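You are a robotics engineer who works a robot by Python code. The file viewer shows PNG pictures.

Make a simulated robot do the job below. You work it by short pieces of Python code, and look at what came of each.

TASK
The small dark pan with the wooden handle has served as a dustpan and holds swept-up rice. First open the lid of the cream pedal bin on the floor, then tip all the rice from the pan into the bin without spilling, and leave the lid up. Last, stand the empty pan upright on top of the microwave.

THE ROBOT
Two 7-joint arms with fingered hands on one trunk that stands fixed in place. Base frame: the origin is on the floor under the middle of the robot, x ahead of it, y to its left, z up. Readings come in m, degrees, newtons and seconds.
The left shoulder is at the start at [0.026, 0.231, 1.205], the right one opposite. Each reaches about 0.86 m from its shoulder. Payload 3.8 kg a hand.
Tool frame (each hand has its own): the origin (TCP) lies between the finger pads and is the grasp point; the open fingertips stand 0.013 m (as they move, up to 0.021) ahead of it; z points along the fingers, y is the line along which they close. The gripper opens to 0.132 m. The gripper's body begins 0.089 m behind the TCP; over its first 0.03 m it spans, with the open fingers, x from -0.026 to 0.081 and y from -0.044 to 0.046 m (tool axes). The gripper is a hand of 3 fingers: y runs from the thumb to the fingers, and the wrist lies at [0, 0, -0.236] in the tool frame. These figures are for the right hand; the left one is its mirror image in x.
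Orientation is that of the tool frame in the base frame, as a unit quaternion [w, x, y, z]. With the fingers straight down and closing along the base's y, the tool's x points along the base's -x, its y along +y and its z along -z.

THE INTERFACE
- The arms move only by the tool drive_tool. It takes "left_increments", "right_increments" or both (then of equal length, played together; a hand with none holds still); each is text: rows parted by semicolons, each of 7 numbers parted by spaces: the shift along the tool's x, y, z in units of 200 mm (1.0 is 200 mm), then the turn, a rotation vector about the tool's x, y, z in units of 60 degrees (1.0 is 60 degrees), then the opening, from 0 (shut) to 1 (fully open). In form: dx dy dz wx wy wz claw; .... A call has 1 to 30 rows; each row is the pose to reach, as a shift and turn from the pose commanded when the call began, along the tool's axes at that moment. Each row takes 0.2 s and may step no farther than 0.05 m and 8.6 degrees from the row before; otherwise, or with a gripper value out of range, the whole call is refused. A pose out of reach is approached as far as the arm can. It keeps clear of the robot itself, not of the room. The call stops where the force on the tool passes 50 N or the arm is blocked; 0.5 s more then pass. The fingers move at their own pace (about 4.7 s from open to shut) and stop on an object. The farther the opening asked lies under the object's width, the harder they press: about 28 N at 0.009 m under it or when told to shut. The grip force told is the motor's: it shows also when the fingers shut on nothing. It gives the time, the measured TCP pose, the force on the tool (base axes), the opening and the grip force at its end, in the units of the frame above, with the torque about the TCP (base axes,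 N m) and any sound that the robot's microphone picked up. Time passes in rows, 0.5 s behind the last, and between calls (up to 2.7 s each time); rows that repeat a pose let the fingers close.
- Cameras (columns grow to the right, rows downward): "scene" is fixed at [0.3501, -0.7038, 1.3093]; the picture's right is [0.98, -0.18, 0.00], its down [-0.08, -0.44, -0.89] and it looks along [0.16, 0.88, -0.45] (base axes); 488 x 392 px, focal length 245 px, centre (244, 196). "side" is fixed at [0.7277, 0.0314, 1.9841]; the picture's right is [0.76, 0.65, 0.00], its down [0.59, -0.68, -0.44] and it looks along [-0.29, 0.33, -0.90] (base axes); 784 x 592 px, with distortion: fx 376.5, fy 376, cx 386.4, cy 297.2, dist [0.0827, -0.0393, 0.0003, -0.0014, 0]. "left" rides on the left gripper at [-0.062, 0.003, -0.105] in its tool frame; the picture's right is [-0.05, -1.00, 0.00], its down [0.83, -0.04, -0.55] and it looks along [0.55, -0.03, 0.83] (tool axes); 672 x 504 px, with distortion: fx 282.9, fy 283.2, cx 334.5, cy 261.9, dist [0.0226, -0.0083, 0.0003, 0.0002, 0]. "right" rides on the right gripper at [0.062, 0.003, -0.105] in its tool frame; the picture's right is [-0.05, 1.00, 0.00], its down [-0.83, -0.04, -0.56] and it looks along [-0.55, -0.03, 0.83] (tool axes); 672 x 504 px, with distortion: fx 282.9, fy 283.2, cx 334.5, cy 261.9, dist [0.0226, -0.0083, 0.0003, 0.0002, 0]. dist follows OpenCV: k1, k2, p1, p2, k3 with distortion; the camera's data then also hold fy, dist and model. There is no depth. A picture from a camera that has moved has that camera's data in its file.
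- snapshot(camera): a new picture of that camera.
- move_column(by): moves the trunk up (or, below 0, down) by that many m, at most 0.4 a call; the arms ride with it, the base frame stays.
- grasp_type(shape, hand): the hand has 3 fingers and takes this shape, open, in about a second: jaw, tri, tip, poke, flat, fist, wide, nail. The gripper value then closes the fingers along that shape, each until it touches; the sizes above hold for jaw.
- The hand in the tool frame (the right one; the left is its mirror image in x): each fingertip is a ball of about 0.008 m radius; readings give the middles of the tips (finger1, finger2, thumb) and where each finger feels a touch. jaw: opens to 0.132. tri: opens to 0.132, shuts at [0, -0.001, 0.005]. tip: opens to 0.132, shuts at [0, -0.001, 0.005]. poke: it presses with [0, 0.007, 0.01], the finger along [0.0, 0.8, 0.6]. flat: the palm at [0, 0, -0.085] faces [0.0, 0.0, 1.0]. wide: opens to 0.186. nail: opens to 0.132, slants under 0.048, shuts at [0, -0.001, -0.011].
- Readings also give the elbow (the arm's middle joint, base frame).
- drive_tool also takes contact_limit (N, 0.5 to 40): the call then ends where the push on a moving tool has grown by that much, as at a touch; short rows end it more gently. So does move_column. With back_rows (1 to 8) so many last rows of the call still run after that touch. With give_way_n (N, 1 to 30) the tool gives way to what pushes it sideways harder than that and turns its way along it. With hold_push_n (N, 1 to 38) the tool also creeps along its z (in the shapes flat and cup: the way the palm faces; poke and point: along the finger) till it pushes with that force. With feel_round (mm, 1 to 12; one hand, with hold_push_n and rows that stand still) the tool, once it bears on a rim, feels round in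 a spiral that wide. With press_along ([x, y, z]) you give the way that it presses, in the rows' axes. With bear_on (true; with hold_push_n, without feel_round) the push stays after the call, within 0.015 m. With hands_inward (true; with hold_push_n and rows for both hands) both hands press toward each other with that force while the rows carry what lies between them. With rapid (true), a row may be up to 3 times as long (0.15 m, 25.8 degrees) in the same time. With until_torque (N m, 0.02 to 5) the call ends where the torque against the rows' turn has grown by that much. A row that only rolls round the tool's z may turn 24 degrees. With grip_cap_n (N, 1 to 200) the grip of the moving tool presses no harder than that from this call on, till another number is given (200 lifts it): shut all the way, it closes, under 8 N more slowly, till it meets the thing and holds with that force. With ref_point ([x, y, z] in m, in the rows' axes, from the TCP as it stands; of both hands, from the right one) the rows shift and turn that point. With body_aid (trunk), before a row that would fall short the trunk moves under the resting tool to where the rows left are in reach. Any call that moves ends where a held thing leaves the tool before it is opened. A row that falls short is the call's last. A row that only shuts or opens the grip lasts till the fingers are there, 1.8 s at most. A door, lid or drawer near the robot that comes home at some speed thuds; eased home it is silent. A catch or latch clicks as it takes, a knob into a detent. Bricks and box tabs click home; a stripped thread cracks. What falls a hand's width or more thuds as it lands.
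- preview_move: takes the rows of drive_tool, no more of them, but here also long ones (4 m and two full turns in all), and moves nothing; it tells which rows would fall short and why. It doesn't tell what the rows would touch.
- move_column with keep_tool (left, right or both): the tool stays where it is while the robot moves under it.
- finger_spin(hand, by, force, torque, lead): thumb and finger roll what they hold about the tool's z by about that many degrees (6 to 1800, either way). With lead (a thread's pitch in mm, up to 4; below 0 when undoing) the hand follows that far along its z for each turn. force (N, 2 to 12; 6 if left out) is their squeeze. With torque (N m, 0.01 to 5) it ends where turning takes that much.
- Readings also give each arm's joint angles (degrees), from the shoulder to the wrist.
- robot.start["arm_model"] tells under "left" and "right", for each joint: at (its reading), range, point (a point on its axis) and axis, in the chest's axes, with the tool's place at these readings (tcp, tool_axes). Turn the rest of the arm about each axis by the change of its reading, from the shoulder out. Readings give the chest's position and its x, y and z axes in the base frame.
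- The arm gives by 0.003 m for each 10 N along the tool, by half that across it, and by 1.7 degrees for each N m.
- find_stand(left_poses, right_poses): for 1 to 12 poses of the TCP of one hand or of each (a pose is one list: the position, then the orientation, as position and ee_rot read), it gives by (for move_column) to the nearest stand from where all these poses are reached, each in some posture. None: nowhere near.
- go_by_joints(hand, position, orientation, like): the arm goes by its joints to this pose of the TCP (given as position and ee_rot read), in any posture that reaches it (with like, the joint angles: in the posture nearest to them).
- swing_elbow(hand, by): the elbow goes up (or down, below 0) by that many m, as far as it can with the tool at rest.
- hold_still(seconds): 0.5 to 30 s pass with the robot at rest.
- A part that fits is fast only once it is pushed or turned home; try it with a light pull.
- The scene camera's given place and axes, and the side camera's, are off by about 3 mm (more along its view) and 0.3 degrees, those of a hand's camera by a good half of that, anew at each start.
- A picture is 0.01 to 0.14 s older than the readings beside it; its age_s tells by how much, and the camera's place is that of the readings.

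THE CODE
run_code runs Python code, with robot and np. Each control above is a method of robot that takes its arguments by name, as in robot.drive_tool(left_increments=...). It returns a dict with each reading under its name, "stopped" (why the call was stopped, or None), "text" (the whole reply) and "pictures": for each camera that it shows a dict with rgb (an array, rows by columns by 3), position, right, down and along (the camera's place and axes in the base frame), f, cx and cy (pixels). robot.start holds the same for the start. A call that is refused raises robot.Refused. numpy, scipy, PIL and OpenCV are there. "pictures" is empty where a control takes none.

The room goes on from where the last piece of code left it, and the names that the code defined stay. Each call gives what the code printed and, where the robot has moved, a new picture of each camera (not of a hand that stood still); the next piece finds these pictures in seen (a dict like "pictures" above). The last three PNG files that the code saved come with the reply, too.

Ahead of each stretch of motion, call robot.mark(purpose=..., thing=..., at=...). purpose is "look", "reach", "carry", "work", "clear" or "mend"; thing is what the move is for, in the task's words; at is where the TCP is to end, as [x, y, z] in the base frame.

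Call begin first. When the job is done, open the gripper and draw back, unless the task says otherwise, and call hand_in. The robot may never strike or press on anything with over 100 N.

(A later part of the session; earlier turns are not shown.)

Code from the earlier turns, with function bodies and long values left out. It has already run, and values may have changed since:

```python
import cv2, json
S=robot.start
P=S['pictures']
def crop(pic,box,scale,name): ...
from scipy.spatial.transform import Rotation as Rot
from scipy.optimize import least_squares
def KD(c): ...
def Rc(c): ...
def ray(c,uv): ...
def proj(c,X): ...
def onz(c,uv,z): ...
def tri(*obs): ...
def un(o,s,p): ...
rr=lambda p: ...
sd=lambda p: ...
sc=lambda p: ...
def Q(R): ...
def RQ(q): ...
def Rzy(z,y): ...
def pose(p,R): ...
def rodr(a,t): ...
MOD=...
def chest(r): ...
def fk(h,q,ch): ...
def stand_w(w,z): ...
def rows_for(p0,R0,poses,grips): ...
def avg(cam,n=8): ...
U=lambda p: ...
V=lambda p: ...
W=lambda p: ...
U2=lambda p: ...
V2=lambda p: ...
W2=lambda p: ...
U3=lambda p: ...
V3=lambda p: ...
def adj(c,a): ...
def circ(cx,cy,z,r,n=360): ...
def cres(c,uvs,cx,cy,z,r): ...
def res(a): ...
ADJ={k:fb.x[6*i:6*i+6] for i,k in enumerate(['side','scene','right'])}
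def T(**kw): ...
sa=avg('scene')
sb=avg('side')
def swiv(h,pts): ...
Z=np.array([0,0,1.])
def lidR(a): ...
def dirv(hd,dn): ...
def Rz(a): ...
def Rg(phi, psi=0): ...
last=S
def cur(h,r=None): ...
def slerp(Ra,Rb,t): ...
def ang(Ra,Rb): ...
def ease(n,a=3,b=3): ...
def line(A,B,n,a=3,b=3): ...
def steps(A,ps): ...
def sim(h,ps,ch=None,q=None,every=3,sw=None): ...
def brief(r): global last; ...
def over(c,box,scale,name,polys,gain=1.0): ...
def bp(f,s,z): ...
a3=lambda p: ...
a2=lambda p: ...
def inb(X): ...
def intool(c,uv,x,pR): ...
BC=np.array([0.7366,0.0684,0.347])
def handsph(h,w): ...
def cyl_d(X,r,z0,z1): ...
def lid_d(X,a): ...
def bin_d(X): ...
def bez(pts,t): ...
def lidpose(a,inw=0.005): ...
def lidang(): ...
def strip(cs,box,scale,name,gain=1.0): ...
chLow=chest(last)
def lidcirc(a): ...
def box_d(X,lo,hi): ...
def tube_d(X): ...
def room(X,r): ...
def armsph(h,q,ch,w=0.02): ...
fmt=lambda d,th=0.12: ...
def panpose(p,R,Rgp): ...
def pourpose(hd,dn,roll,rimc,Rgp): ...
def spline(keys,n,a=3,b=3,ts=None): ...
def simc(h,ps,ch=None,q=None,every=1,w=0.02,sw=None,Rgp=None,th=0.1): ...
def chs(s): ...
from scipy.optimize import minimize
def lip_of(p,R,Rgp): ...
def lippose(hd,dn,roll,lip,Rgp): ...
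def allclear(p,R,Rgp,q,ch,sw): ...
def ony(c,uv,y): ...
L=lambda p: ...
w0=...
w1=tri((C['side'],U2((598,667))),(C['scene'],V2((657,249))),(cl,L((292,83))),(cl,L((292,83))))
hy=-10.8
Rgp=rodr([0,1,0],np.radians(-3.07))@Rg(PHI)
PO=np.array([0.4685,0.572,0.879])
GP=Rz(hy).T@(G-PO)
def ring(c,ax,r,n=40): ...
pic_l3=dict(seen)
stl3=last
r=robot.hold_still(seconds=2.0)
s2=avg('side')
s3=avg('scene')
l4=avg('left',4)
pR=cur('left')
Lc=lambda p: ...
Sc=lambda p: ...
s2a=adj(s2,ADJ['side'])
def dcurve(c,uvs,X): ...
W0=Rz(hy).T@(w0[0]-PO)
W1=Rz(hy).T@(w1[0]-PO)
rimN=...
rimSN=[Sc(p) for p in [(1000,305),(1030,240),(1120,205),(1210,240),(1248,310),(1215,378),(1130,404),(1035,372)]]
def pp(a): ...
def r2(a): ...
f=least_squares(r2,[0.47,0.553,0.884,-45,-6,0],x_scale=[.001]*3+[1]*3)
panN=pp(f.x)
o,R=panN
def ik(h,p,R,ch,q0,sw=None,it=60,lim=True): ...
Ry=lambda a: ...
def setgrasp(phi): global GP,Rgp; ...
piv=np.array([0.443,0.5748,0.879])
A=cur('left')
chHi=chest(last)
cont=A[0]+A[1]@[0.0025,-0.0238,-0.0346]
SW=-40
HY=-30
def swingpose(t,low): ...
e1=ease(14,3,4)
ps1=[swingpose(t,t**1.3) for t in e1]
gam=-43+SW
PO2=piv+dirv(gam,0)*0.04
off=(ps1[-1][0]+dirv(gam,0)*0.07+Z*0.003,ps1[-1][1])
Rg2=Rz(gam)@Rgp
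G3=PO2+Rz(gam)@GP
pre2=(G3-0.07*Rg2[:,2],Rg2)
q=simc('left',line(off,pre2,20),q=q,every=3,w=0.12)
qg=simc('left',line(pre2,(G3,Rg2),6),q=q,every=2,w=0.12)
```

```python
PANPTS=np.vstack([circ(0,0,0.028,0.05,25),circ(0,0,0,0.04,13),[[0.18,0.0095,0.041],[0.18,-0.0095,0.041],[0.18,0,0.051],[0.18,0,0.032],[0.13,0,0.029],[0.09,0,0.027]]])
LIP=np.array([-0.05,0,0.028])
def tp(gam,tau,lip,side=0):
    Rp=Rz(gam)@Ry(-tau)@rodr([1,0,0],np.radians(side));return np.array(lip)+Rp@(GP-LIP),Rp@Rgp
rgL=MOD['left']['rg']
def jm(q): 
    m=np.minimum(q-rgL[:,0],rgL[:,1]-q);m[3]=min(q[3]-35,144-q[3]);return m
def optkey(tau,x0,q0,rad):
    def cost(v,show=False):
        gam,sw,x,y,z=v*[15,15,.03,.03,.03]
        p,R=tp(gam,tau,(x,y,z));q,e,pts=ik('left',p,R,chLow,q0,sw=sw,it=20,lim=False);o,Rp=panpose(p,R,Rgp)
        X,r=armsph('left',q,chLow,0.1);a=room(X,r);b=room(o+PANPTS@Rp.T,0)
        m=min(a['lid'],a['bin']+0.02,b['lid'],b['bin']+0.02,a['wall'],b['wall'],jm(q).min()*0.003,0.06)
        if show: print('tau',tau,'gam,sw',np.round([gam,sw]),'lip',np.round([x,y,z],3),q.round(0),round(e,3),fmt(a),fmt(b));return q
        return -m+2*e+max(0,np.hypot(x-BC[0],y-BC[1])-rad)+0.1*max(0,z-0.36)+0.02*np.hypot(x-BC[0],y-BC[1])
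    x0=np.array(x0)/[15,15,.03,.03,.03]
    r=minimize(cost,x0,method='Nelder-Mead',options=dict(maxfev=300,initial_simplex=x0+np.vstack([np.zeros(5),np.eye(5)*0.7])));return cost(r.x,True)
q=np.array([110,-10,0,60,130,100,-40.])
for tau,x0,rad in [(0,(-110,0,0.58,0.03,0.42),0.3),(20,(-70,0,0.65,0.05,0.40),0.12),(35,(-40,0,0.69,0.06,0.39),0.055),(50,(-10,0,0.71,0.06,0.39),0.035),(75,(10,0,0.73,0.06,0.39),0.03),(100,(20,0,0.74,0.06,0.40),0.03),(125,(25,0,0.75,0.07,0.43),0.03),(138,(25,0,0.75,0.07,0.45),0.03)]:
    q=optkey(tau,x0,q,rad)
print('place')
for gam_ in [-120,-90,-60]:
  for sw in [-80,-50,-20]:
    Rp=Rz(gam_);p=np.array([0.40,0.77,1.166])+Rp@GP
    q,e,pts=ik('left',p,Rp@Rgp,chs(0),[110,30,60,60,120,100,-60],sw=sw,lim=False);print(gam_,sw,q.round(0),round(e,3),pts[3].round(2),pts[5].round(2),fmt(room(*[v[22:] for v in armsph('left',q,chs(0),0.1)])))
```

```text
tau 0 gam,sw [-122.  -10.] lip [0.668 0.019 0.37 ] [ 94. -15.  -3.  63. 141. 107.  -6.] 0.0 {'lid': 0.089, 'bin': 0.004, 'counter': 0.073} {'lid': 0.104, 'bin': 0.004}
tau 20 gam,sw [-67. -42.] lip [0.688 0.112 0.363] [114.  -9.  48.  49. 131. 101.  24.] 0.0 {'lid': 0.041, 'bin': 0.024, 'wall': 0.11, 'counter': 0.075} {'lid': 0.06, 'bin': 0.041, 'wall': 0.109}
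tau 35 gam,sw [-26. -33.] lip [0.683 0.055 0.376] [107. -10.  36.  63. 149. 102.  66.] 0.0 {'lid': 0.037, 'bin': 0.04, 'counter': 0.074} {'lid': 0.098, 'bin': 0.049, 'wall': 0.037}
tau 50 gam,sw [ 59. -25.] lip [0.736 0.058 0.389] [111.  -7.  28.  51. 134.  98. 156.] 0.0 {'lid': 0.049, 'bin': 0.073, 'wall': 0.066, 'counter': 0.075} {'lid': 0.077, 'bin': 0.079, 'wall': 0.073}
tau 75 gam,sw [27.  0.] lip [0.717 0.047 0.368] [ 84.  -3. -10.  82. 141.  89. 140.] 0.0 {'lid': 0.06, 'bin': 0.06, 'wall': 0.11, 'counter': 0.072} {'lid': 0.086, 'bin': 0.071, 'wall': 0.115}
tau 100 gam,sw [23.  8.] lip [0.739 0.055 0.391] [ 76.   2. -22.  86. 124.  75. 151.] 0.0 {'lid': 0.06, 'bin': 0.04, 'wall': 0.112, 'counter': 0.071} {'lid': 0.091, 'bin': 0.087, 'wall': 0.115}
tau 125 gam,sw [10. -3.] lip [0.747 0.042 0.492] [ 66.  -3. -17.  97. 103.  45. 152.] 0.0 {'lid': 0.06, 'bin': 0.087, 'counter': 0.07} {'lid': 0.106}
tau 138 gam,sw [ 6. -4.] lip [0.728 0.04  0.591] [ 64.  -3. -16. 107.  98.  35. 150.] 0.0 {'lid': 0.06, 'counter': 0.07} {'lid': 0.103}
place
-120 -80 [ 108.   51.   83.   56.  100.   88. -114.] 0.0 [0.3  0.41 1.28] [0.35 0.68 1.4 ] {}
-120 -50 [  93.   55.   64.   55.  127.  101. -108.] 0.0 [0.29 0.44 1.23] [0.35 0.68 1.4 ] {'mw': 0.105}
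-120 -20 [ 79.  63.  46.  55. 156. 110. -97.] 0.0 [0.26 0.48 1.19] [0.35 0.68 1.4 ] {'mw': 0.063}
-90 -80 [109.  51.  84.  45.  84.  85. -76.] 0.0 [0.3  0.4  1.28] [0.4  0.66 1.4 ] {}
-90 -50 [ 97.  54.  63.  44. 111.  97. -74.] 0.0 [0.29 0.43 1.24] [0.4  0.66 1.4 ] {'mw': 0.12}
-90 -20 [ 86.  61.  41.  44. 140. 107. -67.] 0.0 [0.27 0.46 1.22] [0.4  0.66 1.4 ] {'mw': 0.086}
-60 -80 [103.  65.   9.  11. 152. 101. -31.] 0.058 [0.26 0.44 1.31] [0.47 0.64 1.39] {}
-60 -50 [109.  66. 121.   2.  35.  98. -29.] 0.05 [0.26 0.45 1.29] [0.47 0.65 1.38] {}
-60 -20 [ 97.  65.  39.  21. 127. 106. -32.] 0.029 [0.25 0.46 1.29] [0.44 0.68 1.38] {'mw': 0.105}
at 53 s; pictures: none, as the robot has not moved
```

```python
gr=[0]*8+[0.15]*6
rl_=rows_for(*A,ps1,gr)
t=robot.preview_move(left_increments=rows_for(*A,ps1[1::2]+[off,pre2,(G3,Rg2)],0.15))['text'];print(t)
if t.startswith('every row'):
    robot.mark(purpose='mend',thing='small dark pan with the wooden handle',at=ps1[-1][0].round(3).tolist())
    brief(robot.drive_tool(left_increments=rl_))
```

```text
every row is in reach
left fingertips at the last pose, as now bent (base frame): [[0.446, 0.55, 0.904], [0.447, 0.528, 0.893], [0.45, 0.538, 0.901]]
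stopped: None t 56.1
left [0.4941, 0.4246, 0.9076] z [ 0.56  0.6  -0.57] F [-0.3, -0.2, 0.2] T [0.03, 0.01, 0.04] w 0.0201 0.2 q [39.1, -4.6, 23.9, 129.2, 143.5, 89.1, -163.3] el [0.1734, 0.2037, 0.8258]
right [0.6602, -0.3609, 1.0015] z [ 0.91  0.19 -0.37] F [0.0, 0.4, 0.2] T [-0.03, 0.0, 0.01] w 0.0471 0.1 q [39.5, 54.0, 4.8, 104.6, 47.2, -53.2, 10.6] el [0.1908, -0.481, 0.955]
left joints allow a turn about the tool's z of [40.0, -50.0]
trunk travel left (down, up) [-0.427, 0.055]
chest position [0.0229, -0.0001, 1.1311]
chest axes [[0.9415, 0.0, -0.3369], [0.0, 1.0, 0.0], [0.3369, 0.0, 0.9415]]
at 56 s; pictures: scene, left, side
```

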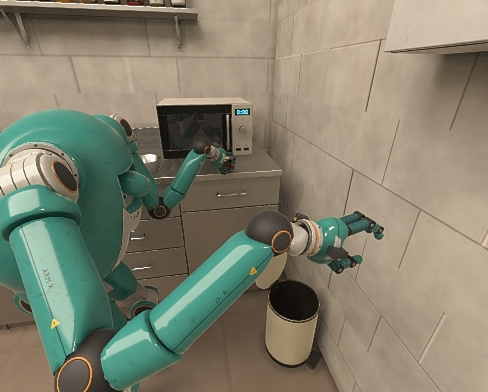

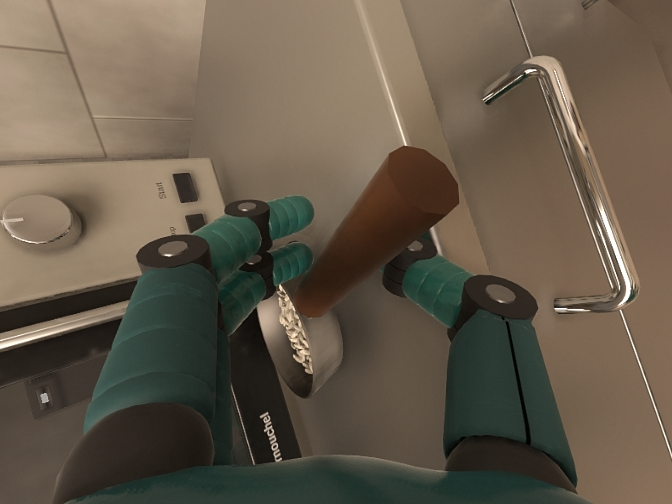

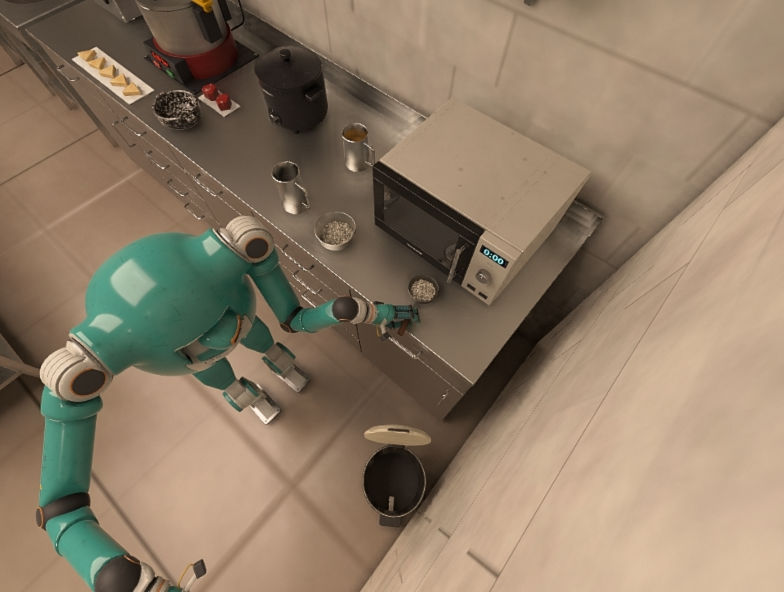

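```python
l5=avg('left',3);s5=adj(avg('side'),ADJ['side'])
def panpolys(o,R):
    ax=R@(W1-W0);ax/=np.linalg.norm(ax)
    return [o+circ(0,0,0.028,0.05)@R.T,o+circ(0,0,0,0.04)@R.T,ring(o+R@W0,ax,0.0094),ring(o+R@W1,ax,0.0094)]
over(l5,(230,130,480,410),4,'a.png',panpolys(PO2,Rz(gam)),1.2)
over(s5,(385,260,455,345),11,'b.png',panpolys(PO2,Rz(gam)),1.3)
```

```text
at 56 s; pictures: a.png, b.png
```

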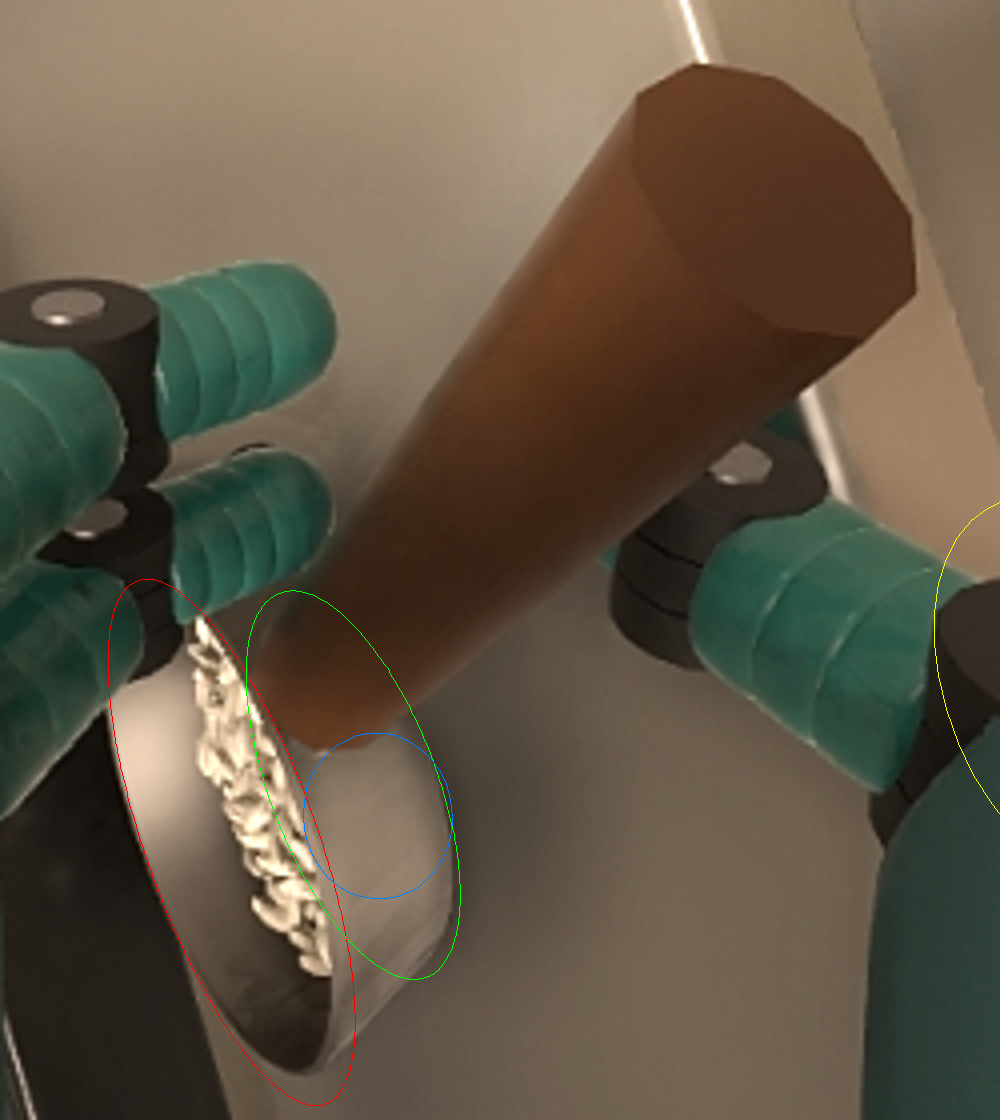

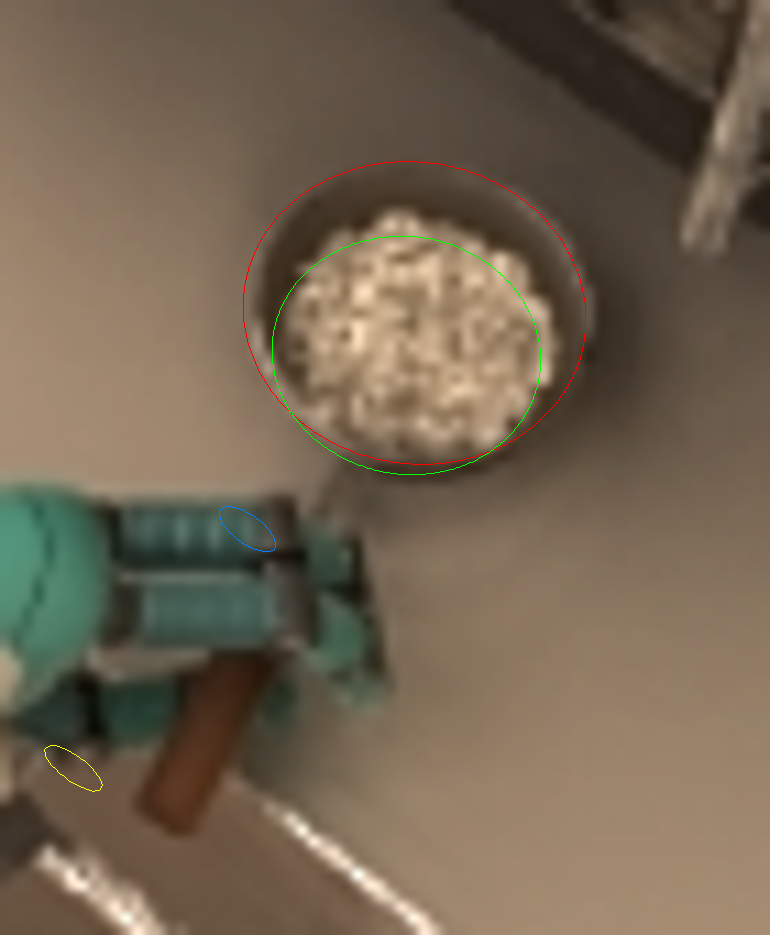

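```python
Lc=lambda p:un((230,130),4,p);Sc=lambda p:un((385,260),11,p)
rimN=[Lc(p) for p in [(107,715),(130,820),(185,950),(250,1045),(300,1073),(330,1030),(335,950),(315,850),(270,730)]]
rimSN=[Sc(p) for p in [(251,310),(285,215),(415,163),(535,200),(594,315),(555,415),(430,465),(300,415)]]
def r3(a):
    o,R=np.array([a[0],a[1],0.879]),Rz(a[2]);X=o+circ(0,0,0.028,0.05,721)@R.T
    return dcurve(l5,rimN,X)+list(3*np.array(dcurve(s5,rimSN,X)))+list(0.3*(proj(l5,o+R@W1)[0]-Lc((772,202))))+list(3*(proj(s5,o+R@W1)[0]-Sc((165,820))))
f=least_squares(r3,[0.45,0.536,-73],x_scale=[.001,.001,1]);print(f.x,f.fun.round(1))
PO2=np.array([f.x[0],f.x[1],0.879]);gam=f.x[2]
def segd(X,a,b):
    t=np.clip((X-a)@(b-a)/((b-a)@(b-a)),0,1);return np.linalg.norm(X-a-t[:,None]*(b-a),axis=1)
def pan_d(X,o,R):
    Y=(X-o)@R;rr=np.hypot(Y[:,0],Y[:,1]);Y2=np.c_[rr,Y[:,2],0*rr]
    return np.min([segd(Y,W0,W1)-0.0095,segd(Y,np.array([0.048,0,0.024]),W0)-0.004,segd(Y2,np.array([0.04,0,0]),np.array([0.05,0.028,0])),cyl_d(Y,0.042,0,0.018)],0)
A=cur('left');print(A[1].T@(PO2+Rz(gam)@W0-A[0]),A[1].T@(PO2+Rz(gam)@W1-A[0]),last['left_fingertips'])
DEL=-10
def setgrasp(phi,dl):
    global Rgp,GP
    R=Ry(phi)@np.diag([1.,-1,-1]);ht=0.0115+0.012*np.sin(np.radians(phi))
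    g=np.array([0,0,0.028])+R[:,2]*((0.028-ht)/np.cos(np.radians(phi))-0.005);Rgp=Rz(dl)@R;GP=Rz(dl)@g
setgrasp(28,DEL)
Rg2=Rz(gam)@Rgp;G3=PO2+Rz(gam)@GP;pre2=(G3-0.055*Rg2[:,2],Rg2)
u=dirv(gam,0);bk=dirv(gam-90,0)
K1=(A[0]+u*0.03-bk*0.003+Z*0.000,A[1]);K2=(A[0]+u*0.068-bk*0.003+Z*0.002,A[1])
K3=(A[0]+u*0.08+Z*0.05,slerp(A[1],Rg2,0.15));K4=(A[0]+u*0.02+Z*0.085+bk*0.01,slerp(A[1],Rg2,0.55))
ps=spline([A,K1,K2,K3,K4,pre2],30,2,3,ts=[0,2.2,5,9,16.5,26]);print(steps(A,ps))
gr=[0.15]*6+list(np.linspace(0.15,0.94,21)[1:])+[0.94]*4
for i,((p,R),g) in enumerate(zip(ps,gr)):
    hs=handsph('left',g*0.132);X=p+hs[:,:3]@R.T;d_=pan_d(X,PO2,Rz(gam))-hs[:,3];print(i,p.round(3),round(g,2),d_.min().round(4),d_.argmin(),fmt(room(X,hs[:,3])))
simc('left',ps,every=4,w=0.02)
rl_=rows_for(*A,ps,gr);print(robot.preview_move(left_increments=rl_)['text'])
```

```text
[  0.4514   0.5374 -74.9854] [-0.2  0.4 -0.3 -0.9 -2.4 -2.3 -0.8 -0.6 -1.   1.7  1.9 -0.  -0.1 -1.6 -1.2 -0.1  1.1  1.  -0.5  1.  -1.9]
[ 0.0313  0.0114 -0.0004] [-0.0426 -0.0168 -0.0422] [[-0.0114, 0.0182, 0.0055], [0.0118, 0.0178, 0.0052], [0.0002, -0.0192, 0.004]]
(np.float64(0.01384959294142822), np.float64(6.5584605479148586))
0 [0.496 0.421 0.908] 0.15 -0.0014 7 {'counter': 0.004}
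1 [0.499 0.413 0.908] 0.15 -0.0009 7 {'counter': 0.004}
2 [0.503 0.401 0.908] 0.15 -0.0005 7 {'counter': 0.004}
3 [0.508 0.387 0.907] 0.15 -0.0009 7 {'counter': 0.01}
4 [0.511 0.374 0.906] 0.15 -0.0013 7 {'counter': 0.021}
5 [0.514 0.363 0.908] 0.15 -0.001 7 {'counter': 0.033}
6 [0.516 0.354 0.915] 0.19 0.0043 7 {'counter': 0.044}
7 [0.517 0.349 0.925] 0.23 0.0105 6 {'counter': 0.054}
8 [0.516 0.346 0.938] 0.27 0.0159 0 {'counter': 0.063}
9 [0.516 0.346 0.951] 0.31 0.0183 0 {'counter': 0.071}
10 [0.514 0.349 0.963] 0.35 0.022 0 {'counter': 0.078}
11 [0.512 0.352 0.973] 0.39 0.0255 0 {'counter': 0.083}
12 [0.509 0.357 0.98 ] 0.43 0.0283 0 {'counter': 0.086}
13 [0.506 0.364 0.986] 0.47 0.03 0 {'counter': 0.088}
14 [0.503 0.371 0.99 ] 0.51 0.0311 0 {'counter': 0.088}
15 [0.499 0.379 0.992] 0.54 0.0319 0 {'counter': 0.087}
16 [0.495 0.388 0.993] 0.58 0.033 0 {'counter': 0.085}
17 [0.491 0.398 0.993] 0.62 0.035 0 {'counter': 0.083}
18 [0.488 0.408 0.992] 0.66 0.0378 0 {'counter': 0.08}
19 [0.484 0.419 0.99 ] 0.7 0.0404 0 {'counter': 0.079}
20 [0.48  0.429 0.987] 0.74 0.0429 0 {'counter': 0.078}
21 [0.476 0.44  0.983] 0.78 0.0455 0 {'counter': 0.076, 'mw': 0.118}
22 [0.473 0.451 0.979] 0.82 0.0481 0 {'counter': 0.074, 'mw': 0.116}
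23 [0.469 0.463 0.974] 0.86 0.0507 0 {'counter': 0.072, 'mw': 0.113}
24 [0.466 0.474 0.969] 0.9 0.0533 0 {'counter': 0.069, 'mw': 0.097}
25 [0.462 0.486 0.964] 0.94 0.0526 6 {'counter': 0.066, 'mw': 0.082}
26 [0.459 0.498 0.958] 0.94 0.0447 6 {'counter': 0.063, 'mw': 0.068}
27 [0.456 0.506 0.954] 0.94 0.039 6 {'counter': 0.059, 'mw': 0.06}
28 [0.454 0.512 0.951] 0.94 0.0353 6 {'counter': 0.055, 'mw': 0.056}
29 [0.453 0.515 0.949] 0.94 0.0336 6 {'counter': 0.053, 'mw': 0.052}
0 [0.496 0.421 0.908] [  39.   -5.   24.  129.  143.   89. -163.] 0.0 el [0.17 0.2  0.83] sw -12 {'counter': 0.004}
4 [0.511 0.374 0.906] [  40.   -9.   17.  126.  136.   88. -159.] 0.0 el [0.17 0.17 0.83] sw -14 {'counter': 0.021}
8 [0.516 0.346 0.938] [  47.  -13.   15.  124.  124.   92. -150.] 0.0 el [0.2  0.14 0.85] sw -17 {'counter': 0.063}
12 [0.509 0.357 0.98 ] [  59.  -14.   20.  119.  112.   98. -133.] 0.0 el [0.25 0.13 0.89] sw -20 {'counter': 0.09}
16 [0.495 0.388 0.993] [  67.  -11.   28.  114.  106.  103. -114.] 0.0 el [0.28 0.13 0.92] sw -23 {'counter': 0.095}
20 [0.48  0.429 0.987] [ 72.  -7.  37. 111. 105. 106. -96.] 0.0 el [0.31 0.15 0.93] sw -26 {'counter': 0.091}
24 [0.466 0.474 0.969] [ 75.  -1.  47. 107. 107. 108. -80.] 0.0 el [0.33 0.18 0.95] sw -31 {'counter': 0.075, 'mw': 0.095}
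28 [0.454 0.512 0.951] [ 77.   4.  56. 104. 111. 108. -68.] 0.0 el [0.34 0.21 0.96] sw -36 {'counter': 0.055, 'mw': 0.056}
29 [0.453 0.515 0.949] [ 78.   5.  57. 103. 111. 108. -67.] 0.0 el [0.34 0.21 0.97] sw -36 {'counter': 0.053, 'mw': 0.054}
every row is in reach
left fingertips at the last pose, as now bent (base frame): [[0.435, 0.525, 0.951], [0.437, 0.504, 0.939], [0.473, 0.517, 0.946]]
at 56 s; pictures: scene, side
```

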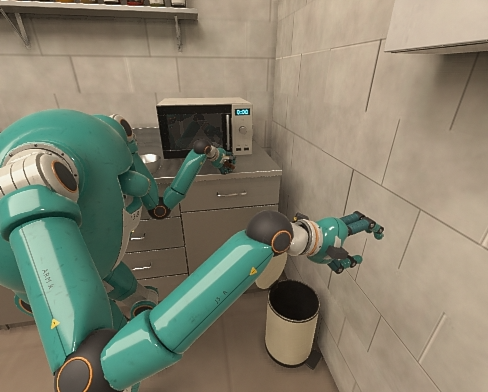

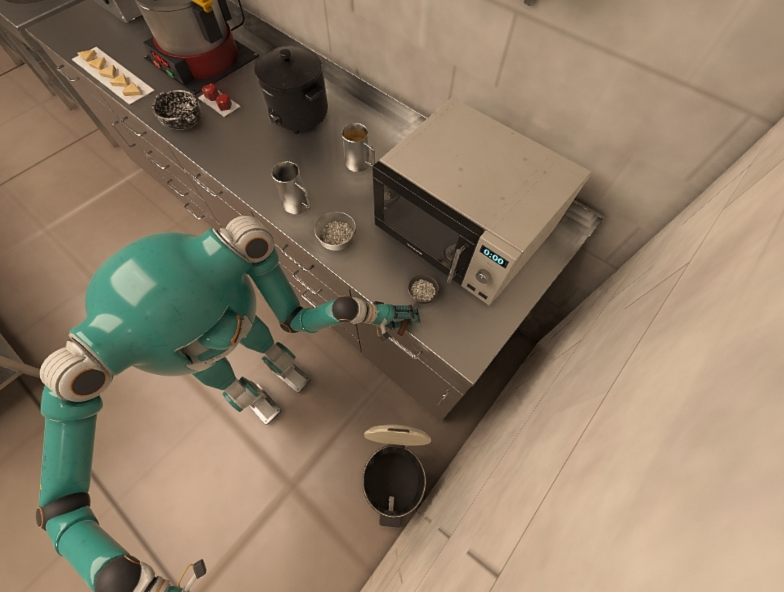

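```python
DEL=0;setgrasp(28,DEL)
Rg2=Rz(gam)@Rgp;G3=PO2+Rz(gam)@GP;pre2=(G3-0.05*Rg2[:,2],Rg2)
K0=(A[0]+u*0.008-bk*0.005+Z*0.0005,A[1])
K1=(A[0]+u*0.035-bk*0.008+Z*0.001,A[1]);K2=(A[0]+u*0.066-bk*0.008+Z*0.003,A[1])
K3=(A[0]+u*0.078+Z*0.045-bk*0.005,slerp(A[1],Rg2,0.15));K4=(A[0]+u*0.02+Z*0.078+bk*0.005,slerp(A[1],Rg2,0.55))
ps=spline([A,K0,K1,K2,K3,K4,pre2],30,1,3,ts=[0,1.3,3.6,6.3,10,17,26.5]);print(steps(A,ps))
gr=[0.15]*6+list(np.linspace(0.15,0.94,21)[1:])+[0.94]*4
ds=[]
for i,((p,R),g) in enumerate(zip(ps,gr)):
    hs=handsph('left',g*0.132);X=p+hs[:,:3]@R.T;d_=pan_d(X,PO2,Rz(gam))-hs[:,3];ds.append((float(d_.min().round(4)),int(d_.argmin())))
print(ds)
q=simc('left',ps,every=6,w=0.02);simc('left',line(pre2,(G3,Rg2),4),q=q,w=0.124)
rl_=rows_for(*A,ps,gr);t=robot.preview_move(left_increments=rl_)['text'];print(t)
if t.startswith('every row') and min(d for d,_ in ds[1:])>0.0005:
    robot.mark(purpose='mend',thing='small dark pan (regrip across its bowl)',at=G3.round(3).tolist())
    brief(robot.drive_tool(left_increments=rl_))
```

```text
(np.float64(0.013453519607907465), np.float64(7.5383104318828575))
[(-0.0003, 7), (0.0003, 2), (-0.0001, 2), (0.0003, 2), (0.0017, 2), (0.0021, 8), (0.0058, 8), (0.0113, 7), (0.0162, 0), (0.0167, 0), (0.0191, 0), (0.0221, 0), (0.0246, 0), (0.0262, 0), (0.0273, 0), (0.0286, 0), (0.0308, 0), (0.0345, 0), (0.0385, 0), (0.0423, 0), (0.0459, 0), (0.0492, 0), (0.0523, 0), (0.0552, 0), (0.0563, 6), (0.0494, 6), (0.0414, 6), (0.0354, 6), (0.0316, 6), (0.0296, 6)]
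0 [0.497 0.423 0.908] [  39.   -5.   24.  129.  143.   89. -163.] 0.0 el [0.17 0.2  0.83] sw -12 {'counter': 0.004}
6 [0.519 0.364 0.91 ] [  42.  -10.   16.  125.  134.   89. -158.] 0.0 el [0.18 0.17 0.83] sw -15 {'counter': 0.032}
12 [0.515 0.357 0.97 ] [  57.  -14.   19.  117.  111.   96. -130.] 0.0 el [0.24 0.13 0.88] sw -20 {'counter': 0.081}
18 [0.492 0.41  0.985] [ 70.  -9.  32. 108. 102. 104. -97.] 0.0 el [0.3  0.14 0.93] sw -24 {'counter': 0.088}
24 [0.469 0.477 0.964] [ 76.   0.  48. 101. 105. 109. -70.] 0.0 el [0.33 0.19 0.96] sw -31 {'counter': 0.07, 'mw': 0.093}
29 [0.457 0.518 0.945] [ 78.   7.  57.  97. 108. 109. -55.] 0.0 el [0.35 0.22 0.97] sw -36 {'counter': 0.049, 'mw': 0.051}
0 [0.456 0.522 0.937] [ 78.   6.  58.  97. 109. 109. -55.] 0.0 el [0.34 0.22 0.97] sw -36 {'counter': 0.041, 'mw': 0.034}
1 [0.454 0.529 0.923] [ 76.   6.  59.  97. 110. 107. -55.] 0.0 el [0.34 0.22 0.96] sw -36 {'counter': 0.027, 'mw': 0.031}
2 [0.452 0.537 0.908] [ 75.   6.  60.  97. 112. 106. -54.] 0.0 el [0.34 0.23 0.95] sw -36 {'counter': 0.012, 'mw': 0.029}
3 [0.451 0.541 0.901] [ 74.   6.  61.  96. 113. 105. -54.] 0.0 el [0.33 0.23 0.95] sw -36 {'counter': 0.004, 'mw': 0.029}
every row is in reach
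left fingertips at the last pose, as now bent (base frame): [[0.436, 0.525, 0.946], [0.442, 0.504, 0.935], [0.475, 0.523, 0.941]]
at 56 s; pictures: scene, side
```

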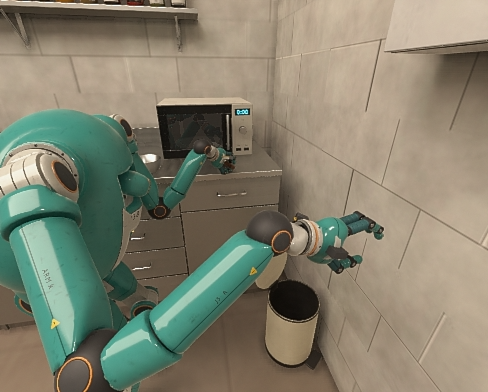

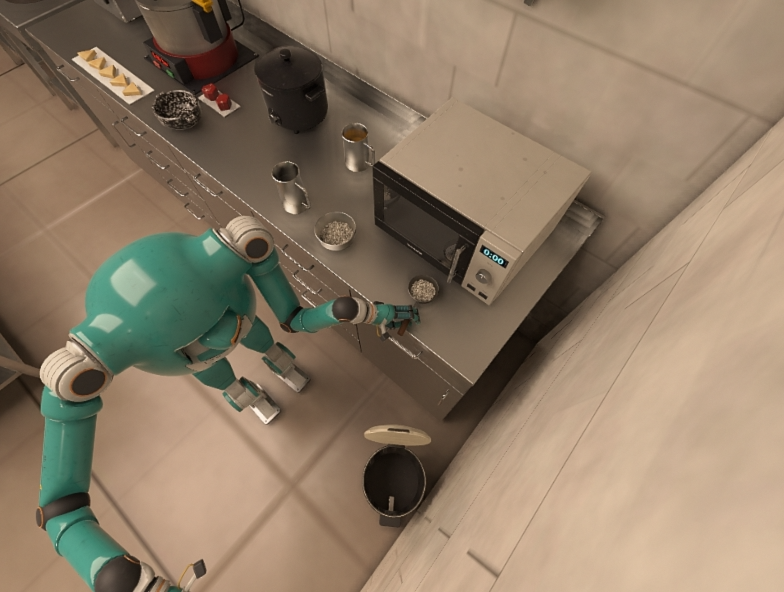

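```python
yt=A[1][:,1]
K0=(A[0]+u*0.008+yt*0.004,A[1])
K1=(A[0]+u*0.035+yt*0.005,A[1]);K2=(A[0]+u*0.066+yt*0.006+Z*0.001,A[1])
K3=(A[0]+u*0.078+Z*0.047-bk*0.003,slerp(A[1],Rg2,0.15));K4=(A[0]+u*0.02+Z*0.078+bk*0.005,slerp(A[1],Rg2,0.55))
ps=spline([A,K0,K1,K2,K3,K4,pre2],30,1,3,ts=[0,1.5,3.8,6.5,10,17,26.5]);print(steps(A,ps))
gr=list(np.linspace(0.15,0.94,26)[1:])+[0.94]*5
ds=[]
for i,((p,R),g) in enumerate(zip(ps,gr)):
    hs=handsph('left',g*0.132);X=p+hs[:,:3]@R.T;d_=pan_d(X,PO2,Rz(gam))-hs[:,3];ds.append((float(d_.min().round(4)),int(d_.argmin()),round(float(room(X,hs[:,3])['counter']),3)))
print(ds)
rl_=rows_for(*A,ps,gr);t=robot.preview_move(left_increments=rl_)['text'];print(t)
if t.startswith('every row') and min(d[0] for d in ds[1:])>0.001 and min(d[2] for d in ds)>0.002:
    robot.mark(purpose='mend',thing='small dark pan (regrip across its bowl)',at=G3.round(3).tolist())
    brief(robot.drive_tool(left_increments=rl_));print(last['left_fingertips'])
```

```text
(np.float64(0.013284121635792233), np.float64(7.533076079466008))
[(0.0014, 7, 0.004), (0.0032, 2, 0.004), (0.0043, 2, 0.003), (0.0067, 2, 0.003), (0.0101, 2, 0.012), (0.0116, 6, 0.023), (0.0138, 6, 0.033), (0.0181, 6, 0.043), (0.0203, 0, 0.053), (0.0205, 0, 0.062), (0.0229, 0, 0.071), (0.0259, 0, 0.077), (0.0281, 0, 0.08), (0.0293, 0, 0.081), (0.0297, 0, 0.08), (0.0301, 0, 0.078), (0.0315, 0, 0.075), (0.0346, 0, 0.072), (0.0392, 0, 0.071), (0.0434, 0, 0.07), (0.0473, 0, 0.07), (0.0508, 0, 0.069), (0.0541, 0, 0.067), (0.057, 0, 0.066), (0.0568, 6, 0.063), (0.0489, 6, 0.061), (0.0411, 6, 0.059), (0.0353, 6, 0.055), (0.0315, 6, 0.051), (0.0296, 6, 0.049)]
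every row is in reach
left fingertips at the last pose, as now bent (base frame): [[0.436, 0.525, 0.946], [0.442, 0.504, 0.935], [0.475, 0.523, 0.941]]
stopped: None t 62.5
left [0.4564, 0.5168, 0.9453] z [-0.12  0.46 -0.88] F [-0.1, -0.6, 0.1] T [0.0, 0.01, -0.03] w 0.1251 0.1 q [87.7, 1.6, 69.0, 97.5, 98.4, 98.5, -58.3] el [0.3596, 0.1784, 1.0068]
right [0.6602, -0.3608, 1.0017] z [ 0.91  0.19 -0.37] F [0.2, -0.7, -0.3] T [0.0, 0.01, 0.02] w 0.0471 0.0 q [39.5, 54.0, 4.8, 104.7, 47.2, -53.2, 10.7] el [0.1912, -0.4817, 0.9554]
left joints allow a turn about the tool's z of [120.0, -230.0]
trunk travel left (down, up) [-0.427, 0.055]
chest position [0.0231, 0.0, 1.1308]
chest axes [[0.9412, 0.0, -0.3379], [0.0, 1.0, -0.0001], [0.3379, 0.0001, 0.9412]]
[[-0.0119, 0.0705, 0.0052], [0.0126, 0.0696, 0.006], [0.0004, -0.0718, 0.0041]]
at 62 s; pictures: scene, left, side
```

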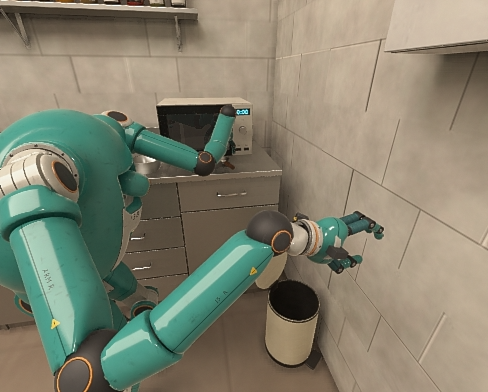

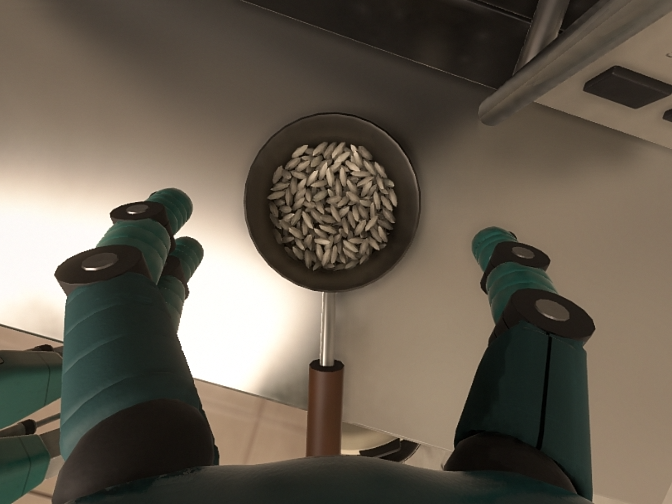

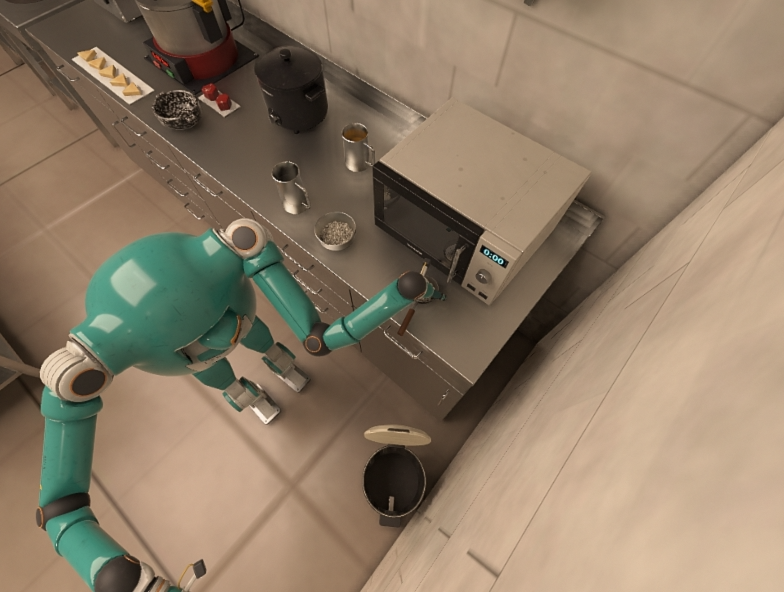

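```python
l6=avg('left',3)
over(l6,(230,95,440,385),4,'a.png',panpolys(PO2,Rz(gam)),1.4)
rim6=[(244.5,203),(421,200),(334,112.5),(332,291.5),(270,140),(396,140),(270,265),(394,265)]
f=least_squares(lambda a:cres(l6,rim6,*a)+cres(l5,rimN,*a),[0.451,0.537,0.907,0.05]);print(f.x,f.fun.round(1))
```

```text
[0.4512 0.5391 0.9066 0.0487] [ 0.3  0.4  0.   0.  -0.6  0.   0.2 -1.   0.5  0.8  0.4  0.   0.  -0.8  0.9  0.7  0.2]
at 62 s; pictures: a.png
```

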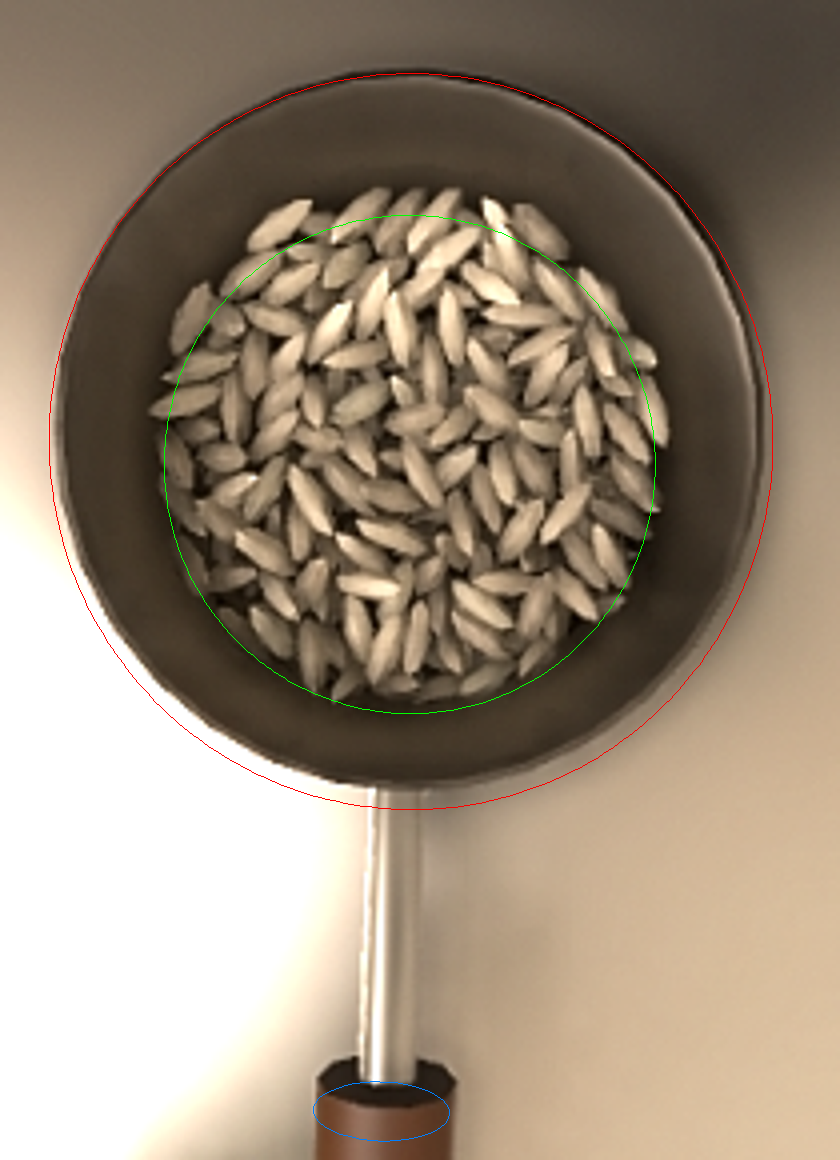

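```python
PO2=np.array([0.4512,0.5389,0.879]);gam=-74.8
Rg2=Rz(gam)@Rgp;G3=PO2+Rz(gam)@GP
A=cur('left');ps=line(A,(G3,Rg2),8,1,4)+[(G3,Rg2)]*4
robot.mark(purpose='reach',thing='small dark pan (across its bowl)',at=G3.round(3).tolist())
brief(robot.drive_tool(left_increments=rows_for(*A,ps,list(np.linspace(0.94,0.85,8))+[0.8,0,0,0])))
print(G3,last['left_fingertips'])
```

```text
stopped: None t 66.0
left [0.4511, 0.5417, 0.9001] z [-0.13  0.45 -0.88] F [-0.7, 0.9, 1.6] T [-0.05, 0.2, -0.02] w 0.0854 28.2 q [83.5, 2.8, 72.6, 95.8, 103.2, 94.4, -56.7] el [0.3538, 0.1939, 0.9893]
right [0.66, -0.3609, 1.0015] z [ 0.91  0.19 -0.37] F [0.2, -0.6, -0.1] T [0.0, 0.04, 0.0] w 0.0471 0.1 q [39.5, 54.0, 4.8, 104.7, 47.2, -53.2, 10.7] el [0.1912, -0.4817, 0.9554]
left_mean force [-0.74, 0.09, 2.09]
left_touch [[-0.0112, 0.0506, -0.0014], [0.0121, 0.0475, 0.0056], [-0.0008, -0.0429, -0.007]]
right_mean force [0.02, 0.24, -0.13]
left joints allow a turn about the tool's z of [120.0, -230.0]
trunk travel left (down, up) [-0.427, 0.055]
chest position [0.0229, -0.0001, 1.1307]
chest axes [[0.9412, 0.0, -0.3377], [0.0, 1.0, 0.0], [0.3377, 0.0, 0.9412]]
[0.4503 0.5422 0.9005] [[-0.012, 0.0528, 0.0065], [0.0119, 0.0513, 0.0056], [-0.0003, -0.0465, 0.0039]]
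at 66 s; pictures: scene, left, side
```

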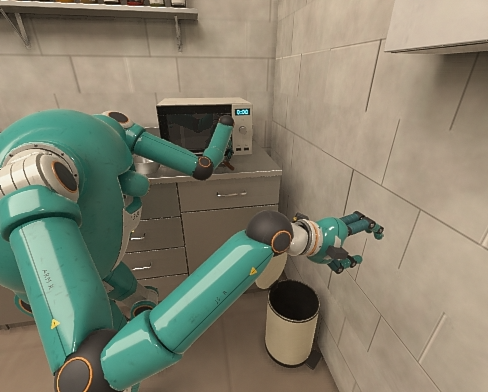

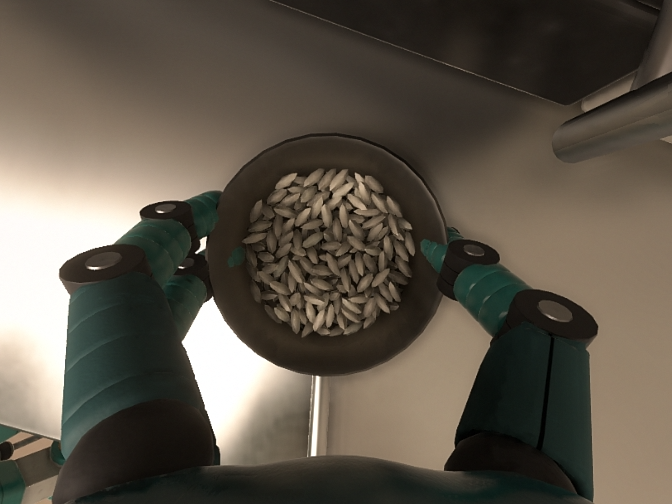

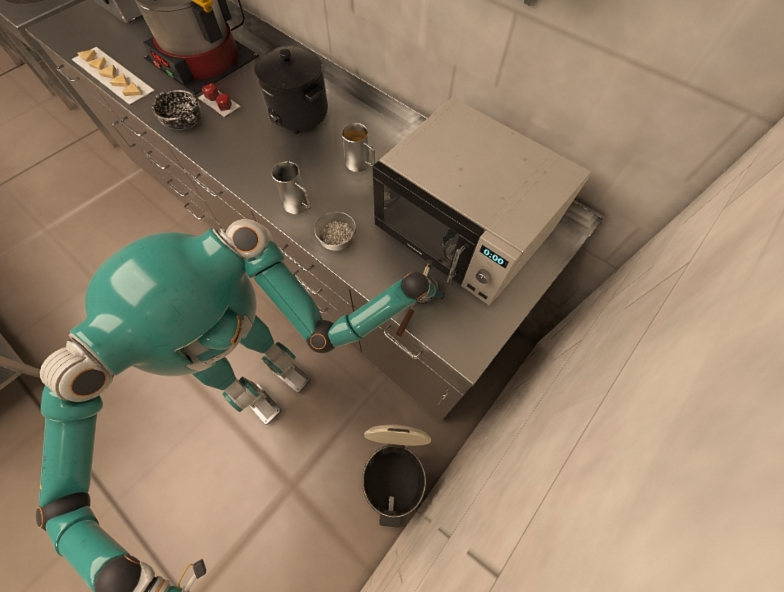

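```python
l7=avg('left',3);stl7=last
A=cur('left')
ps=[(bez([A[0],A[0]+Z*0.02,A[0]+[0.003,-0.012,0.022],A[0]+[0.012,-0.045,0.024]],t),A[1]) for t in ease(9,3,3)]
robot.mark(purpose='carry',thing='small dark pan with the rice',at=[0.70,0.04,0.42])
brief(robot.drive_tool(left_increments=rows_for(*A,ps,0)));print(last['left_fingertips'])
l8=avg('left',3)
strip([l7,l8],(170,120,490,470),3,'a.png',1.8)
```

```text
stopped: None t 68.3
left [0.4624, 0.4971, 0.9242] z [-0.12  0.46 -0.88] F [0.4, 0.3, -2.1] T [0.1, -0.02, -0.01] w 0.0842 28.1 q [86.3, -2.1, 69.1, 98.1, 99.0, 97.4, -54.4] el [0.348, 0.1657, 0.9947]
right [0.6603, -0.3608, 1.0015] z [ 0.91  0.19 -0.37] F [0.2, -0.8, 0.4] T [0.02, -0.02, -0.01] w 0.0471 0.1 q [39.5, 54.0, 4.8, 104.7, 47.2, -53.2, 10.7] el [0.1912, -0.4817, 0.9554]
left_touch [[-0.011, 0.0496, -0.0014], [0.0111, 0.0457, 0.0034], [0.0001, -0.0442, -0.0079]]
left joints allow a turn about the tool's z of [120.0, -220.0]
trunk travel left (down, up) [-0.427, 0.055]
chest position [0.0232, 0.0, 1.1307]
chest axes [[0.9411, 0.0, -0.338], [0.0, 1.0, -0.0001], [0.338, 0.0001, 0.9411]]
[[-0.0128, 0.0515, 0.005], [0.0122, 0.051, 0.0053], [-0.0003, -0.0465, 0.0039]]
at 68 s; pictures: scene, left, side, a.png
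```

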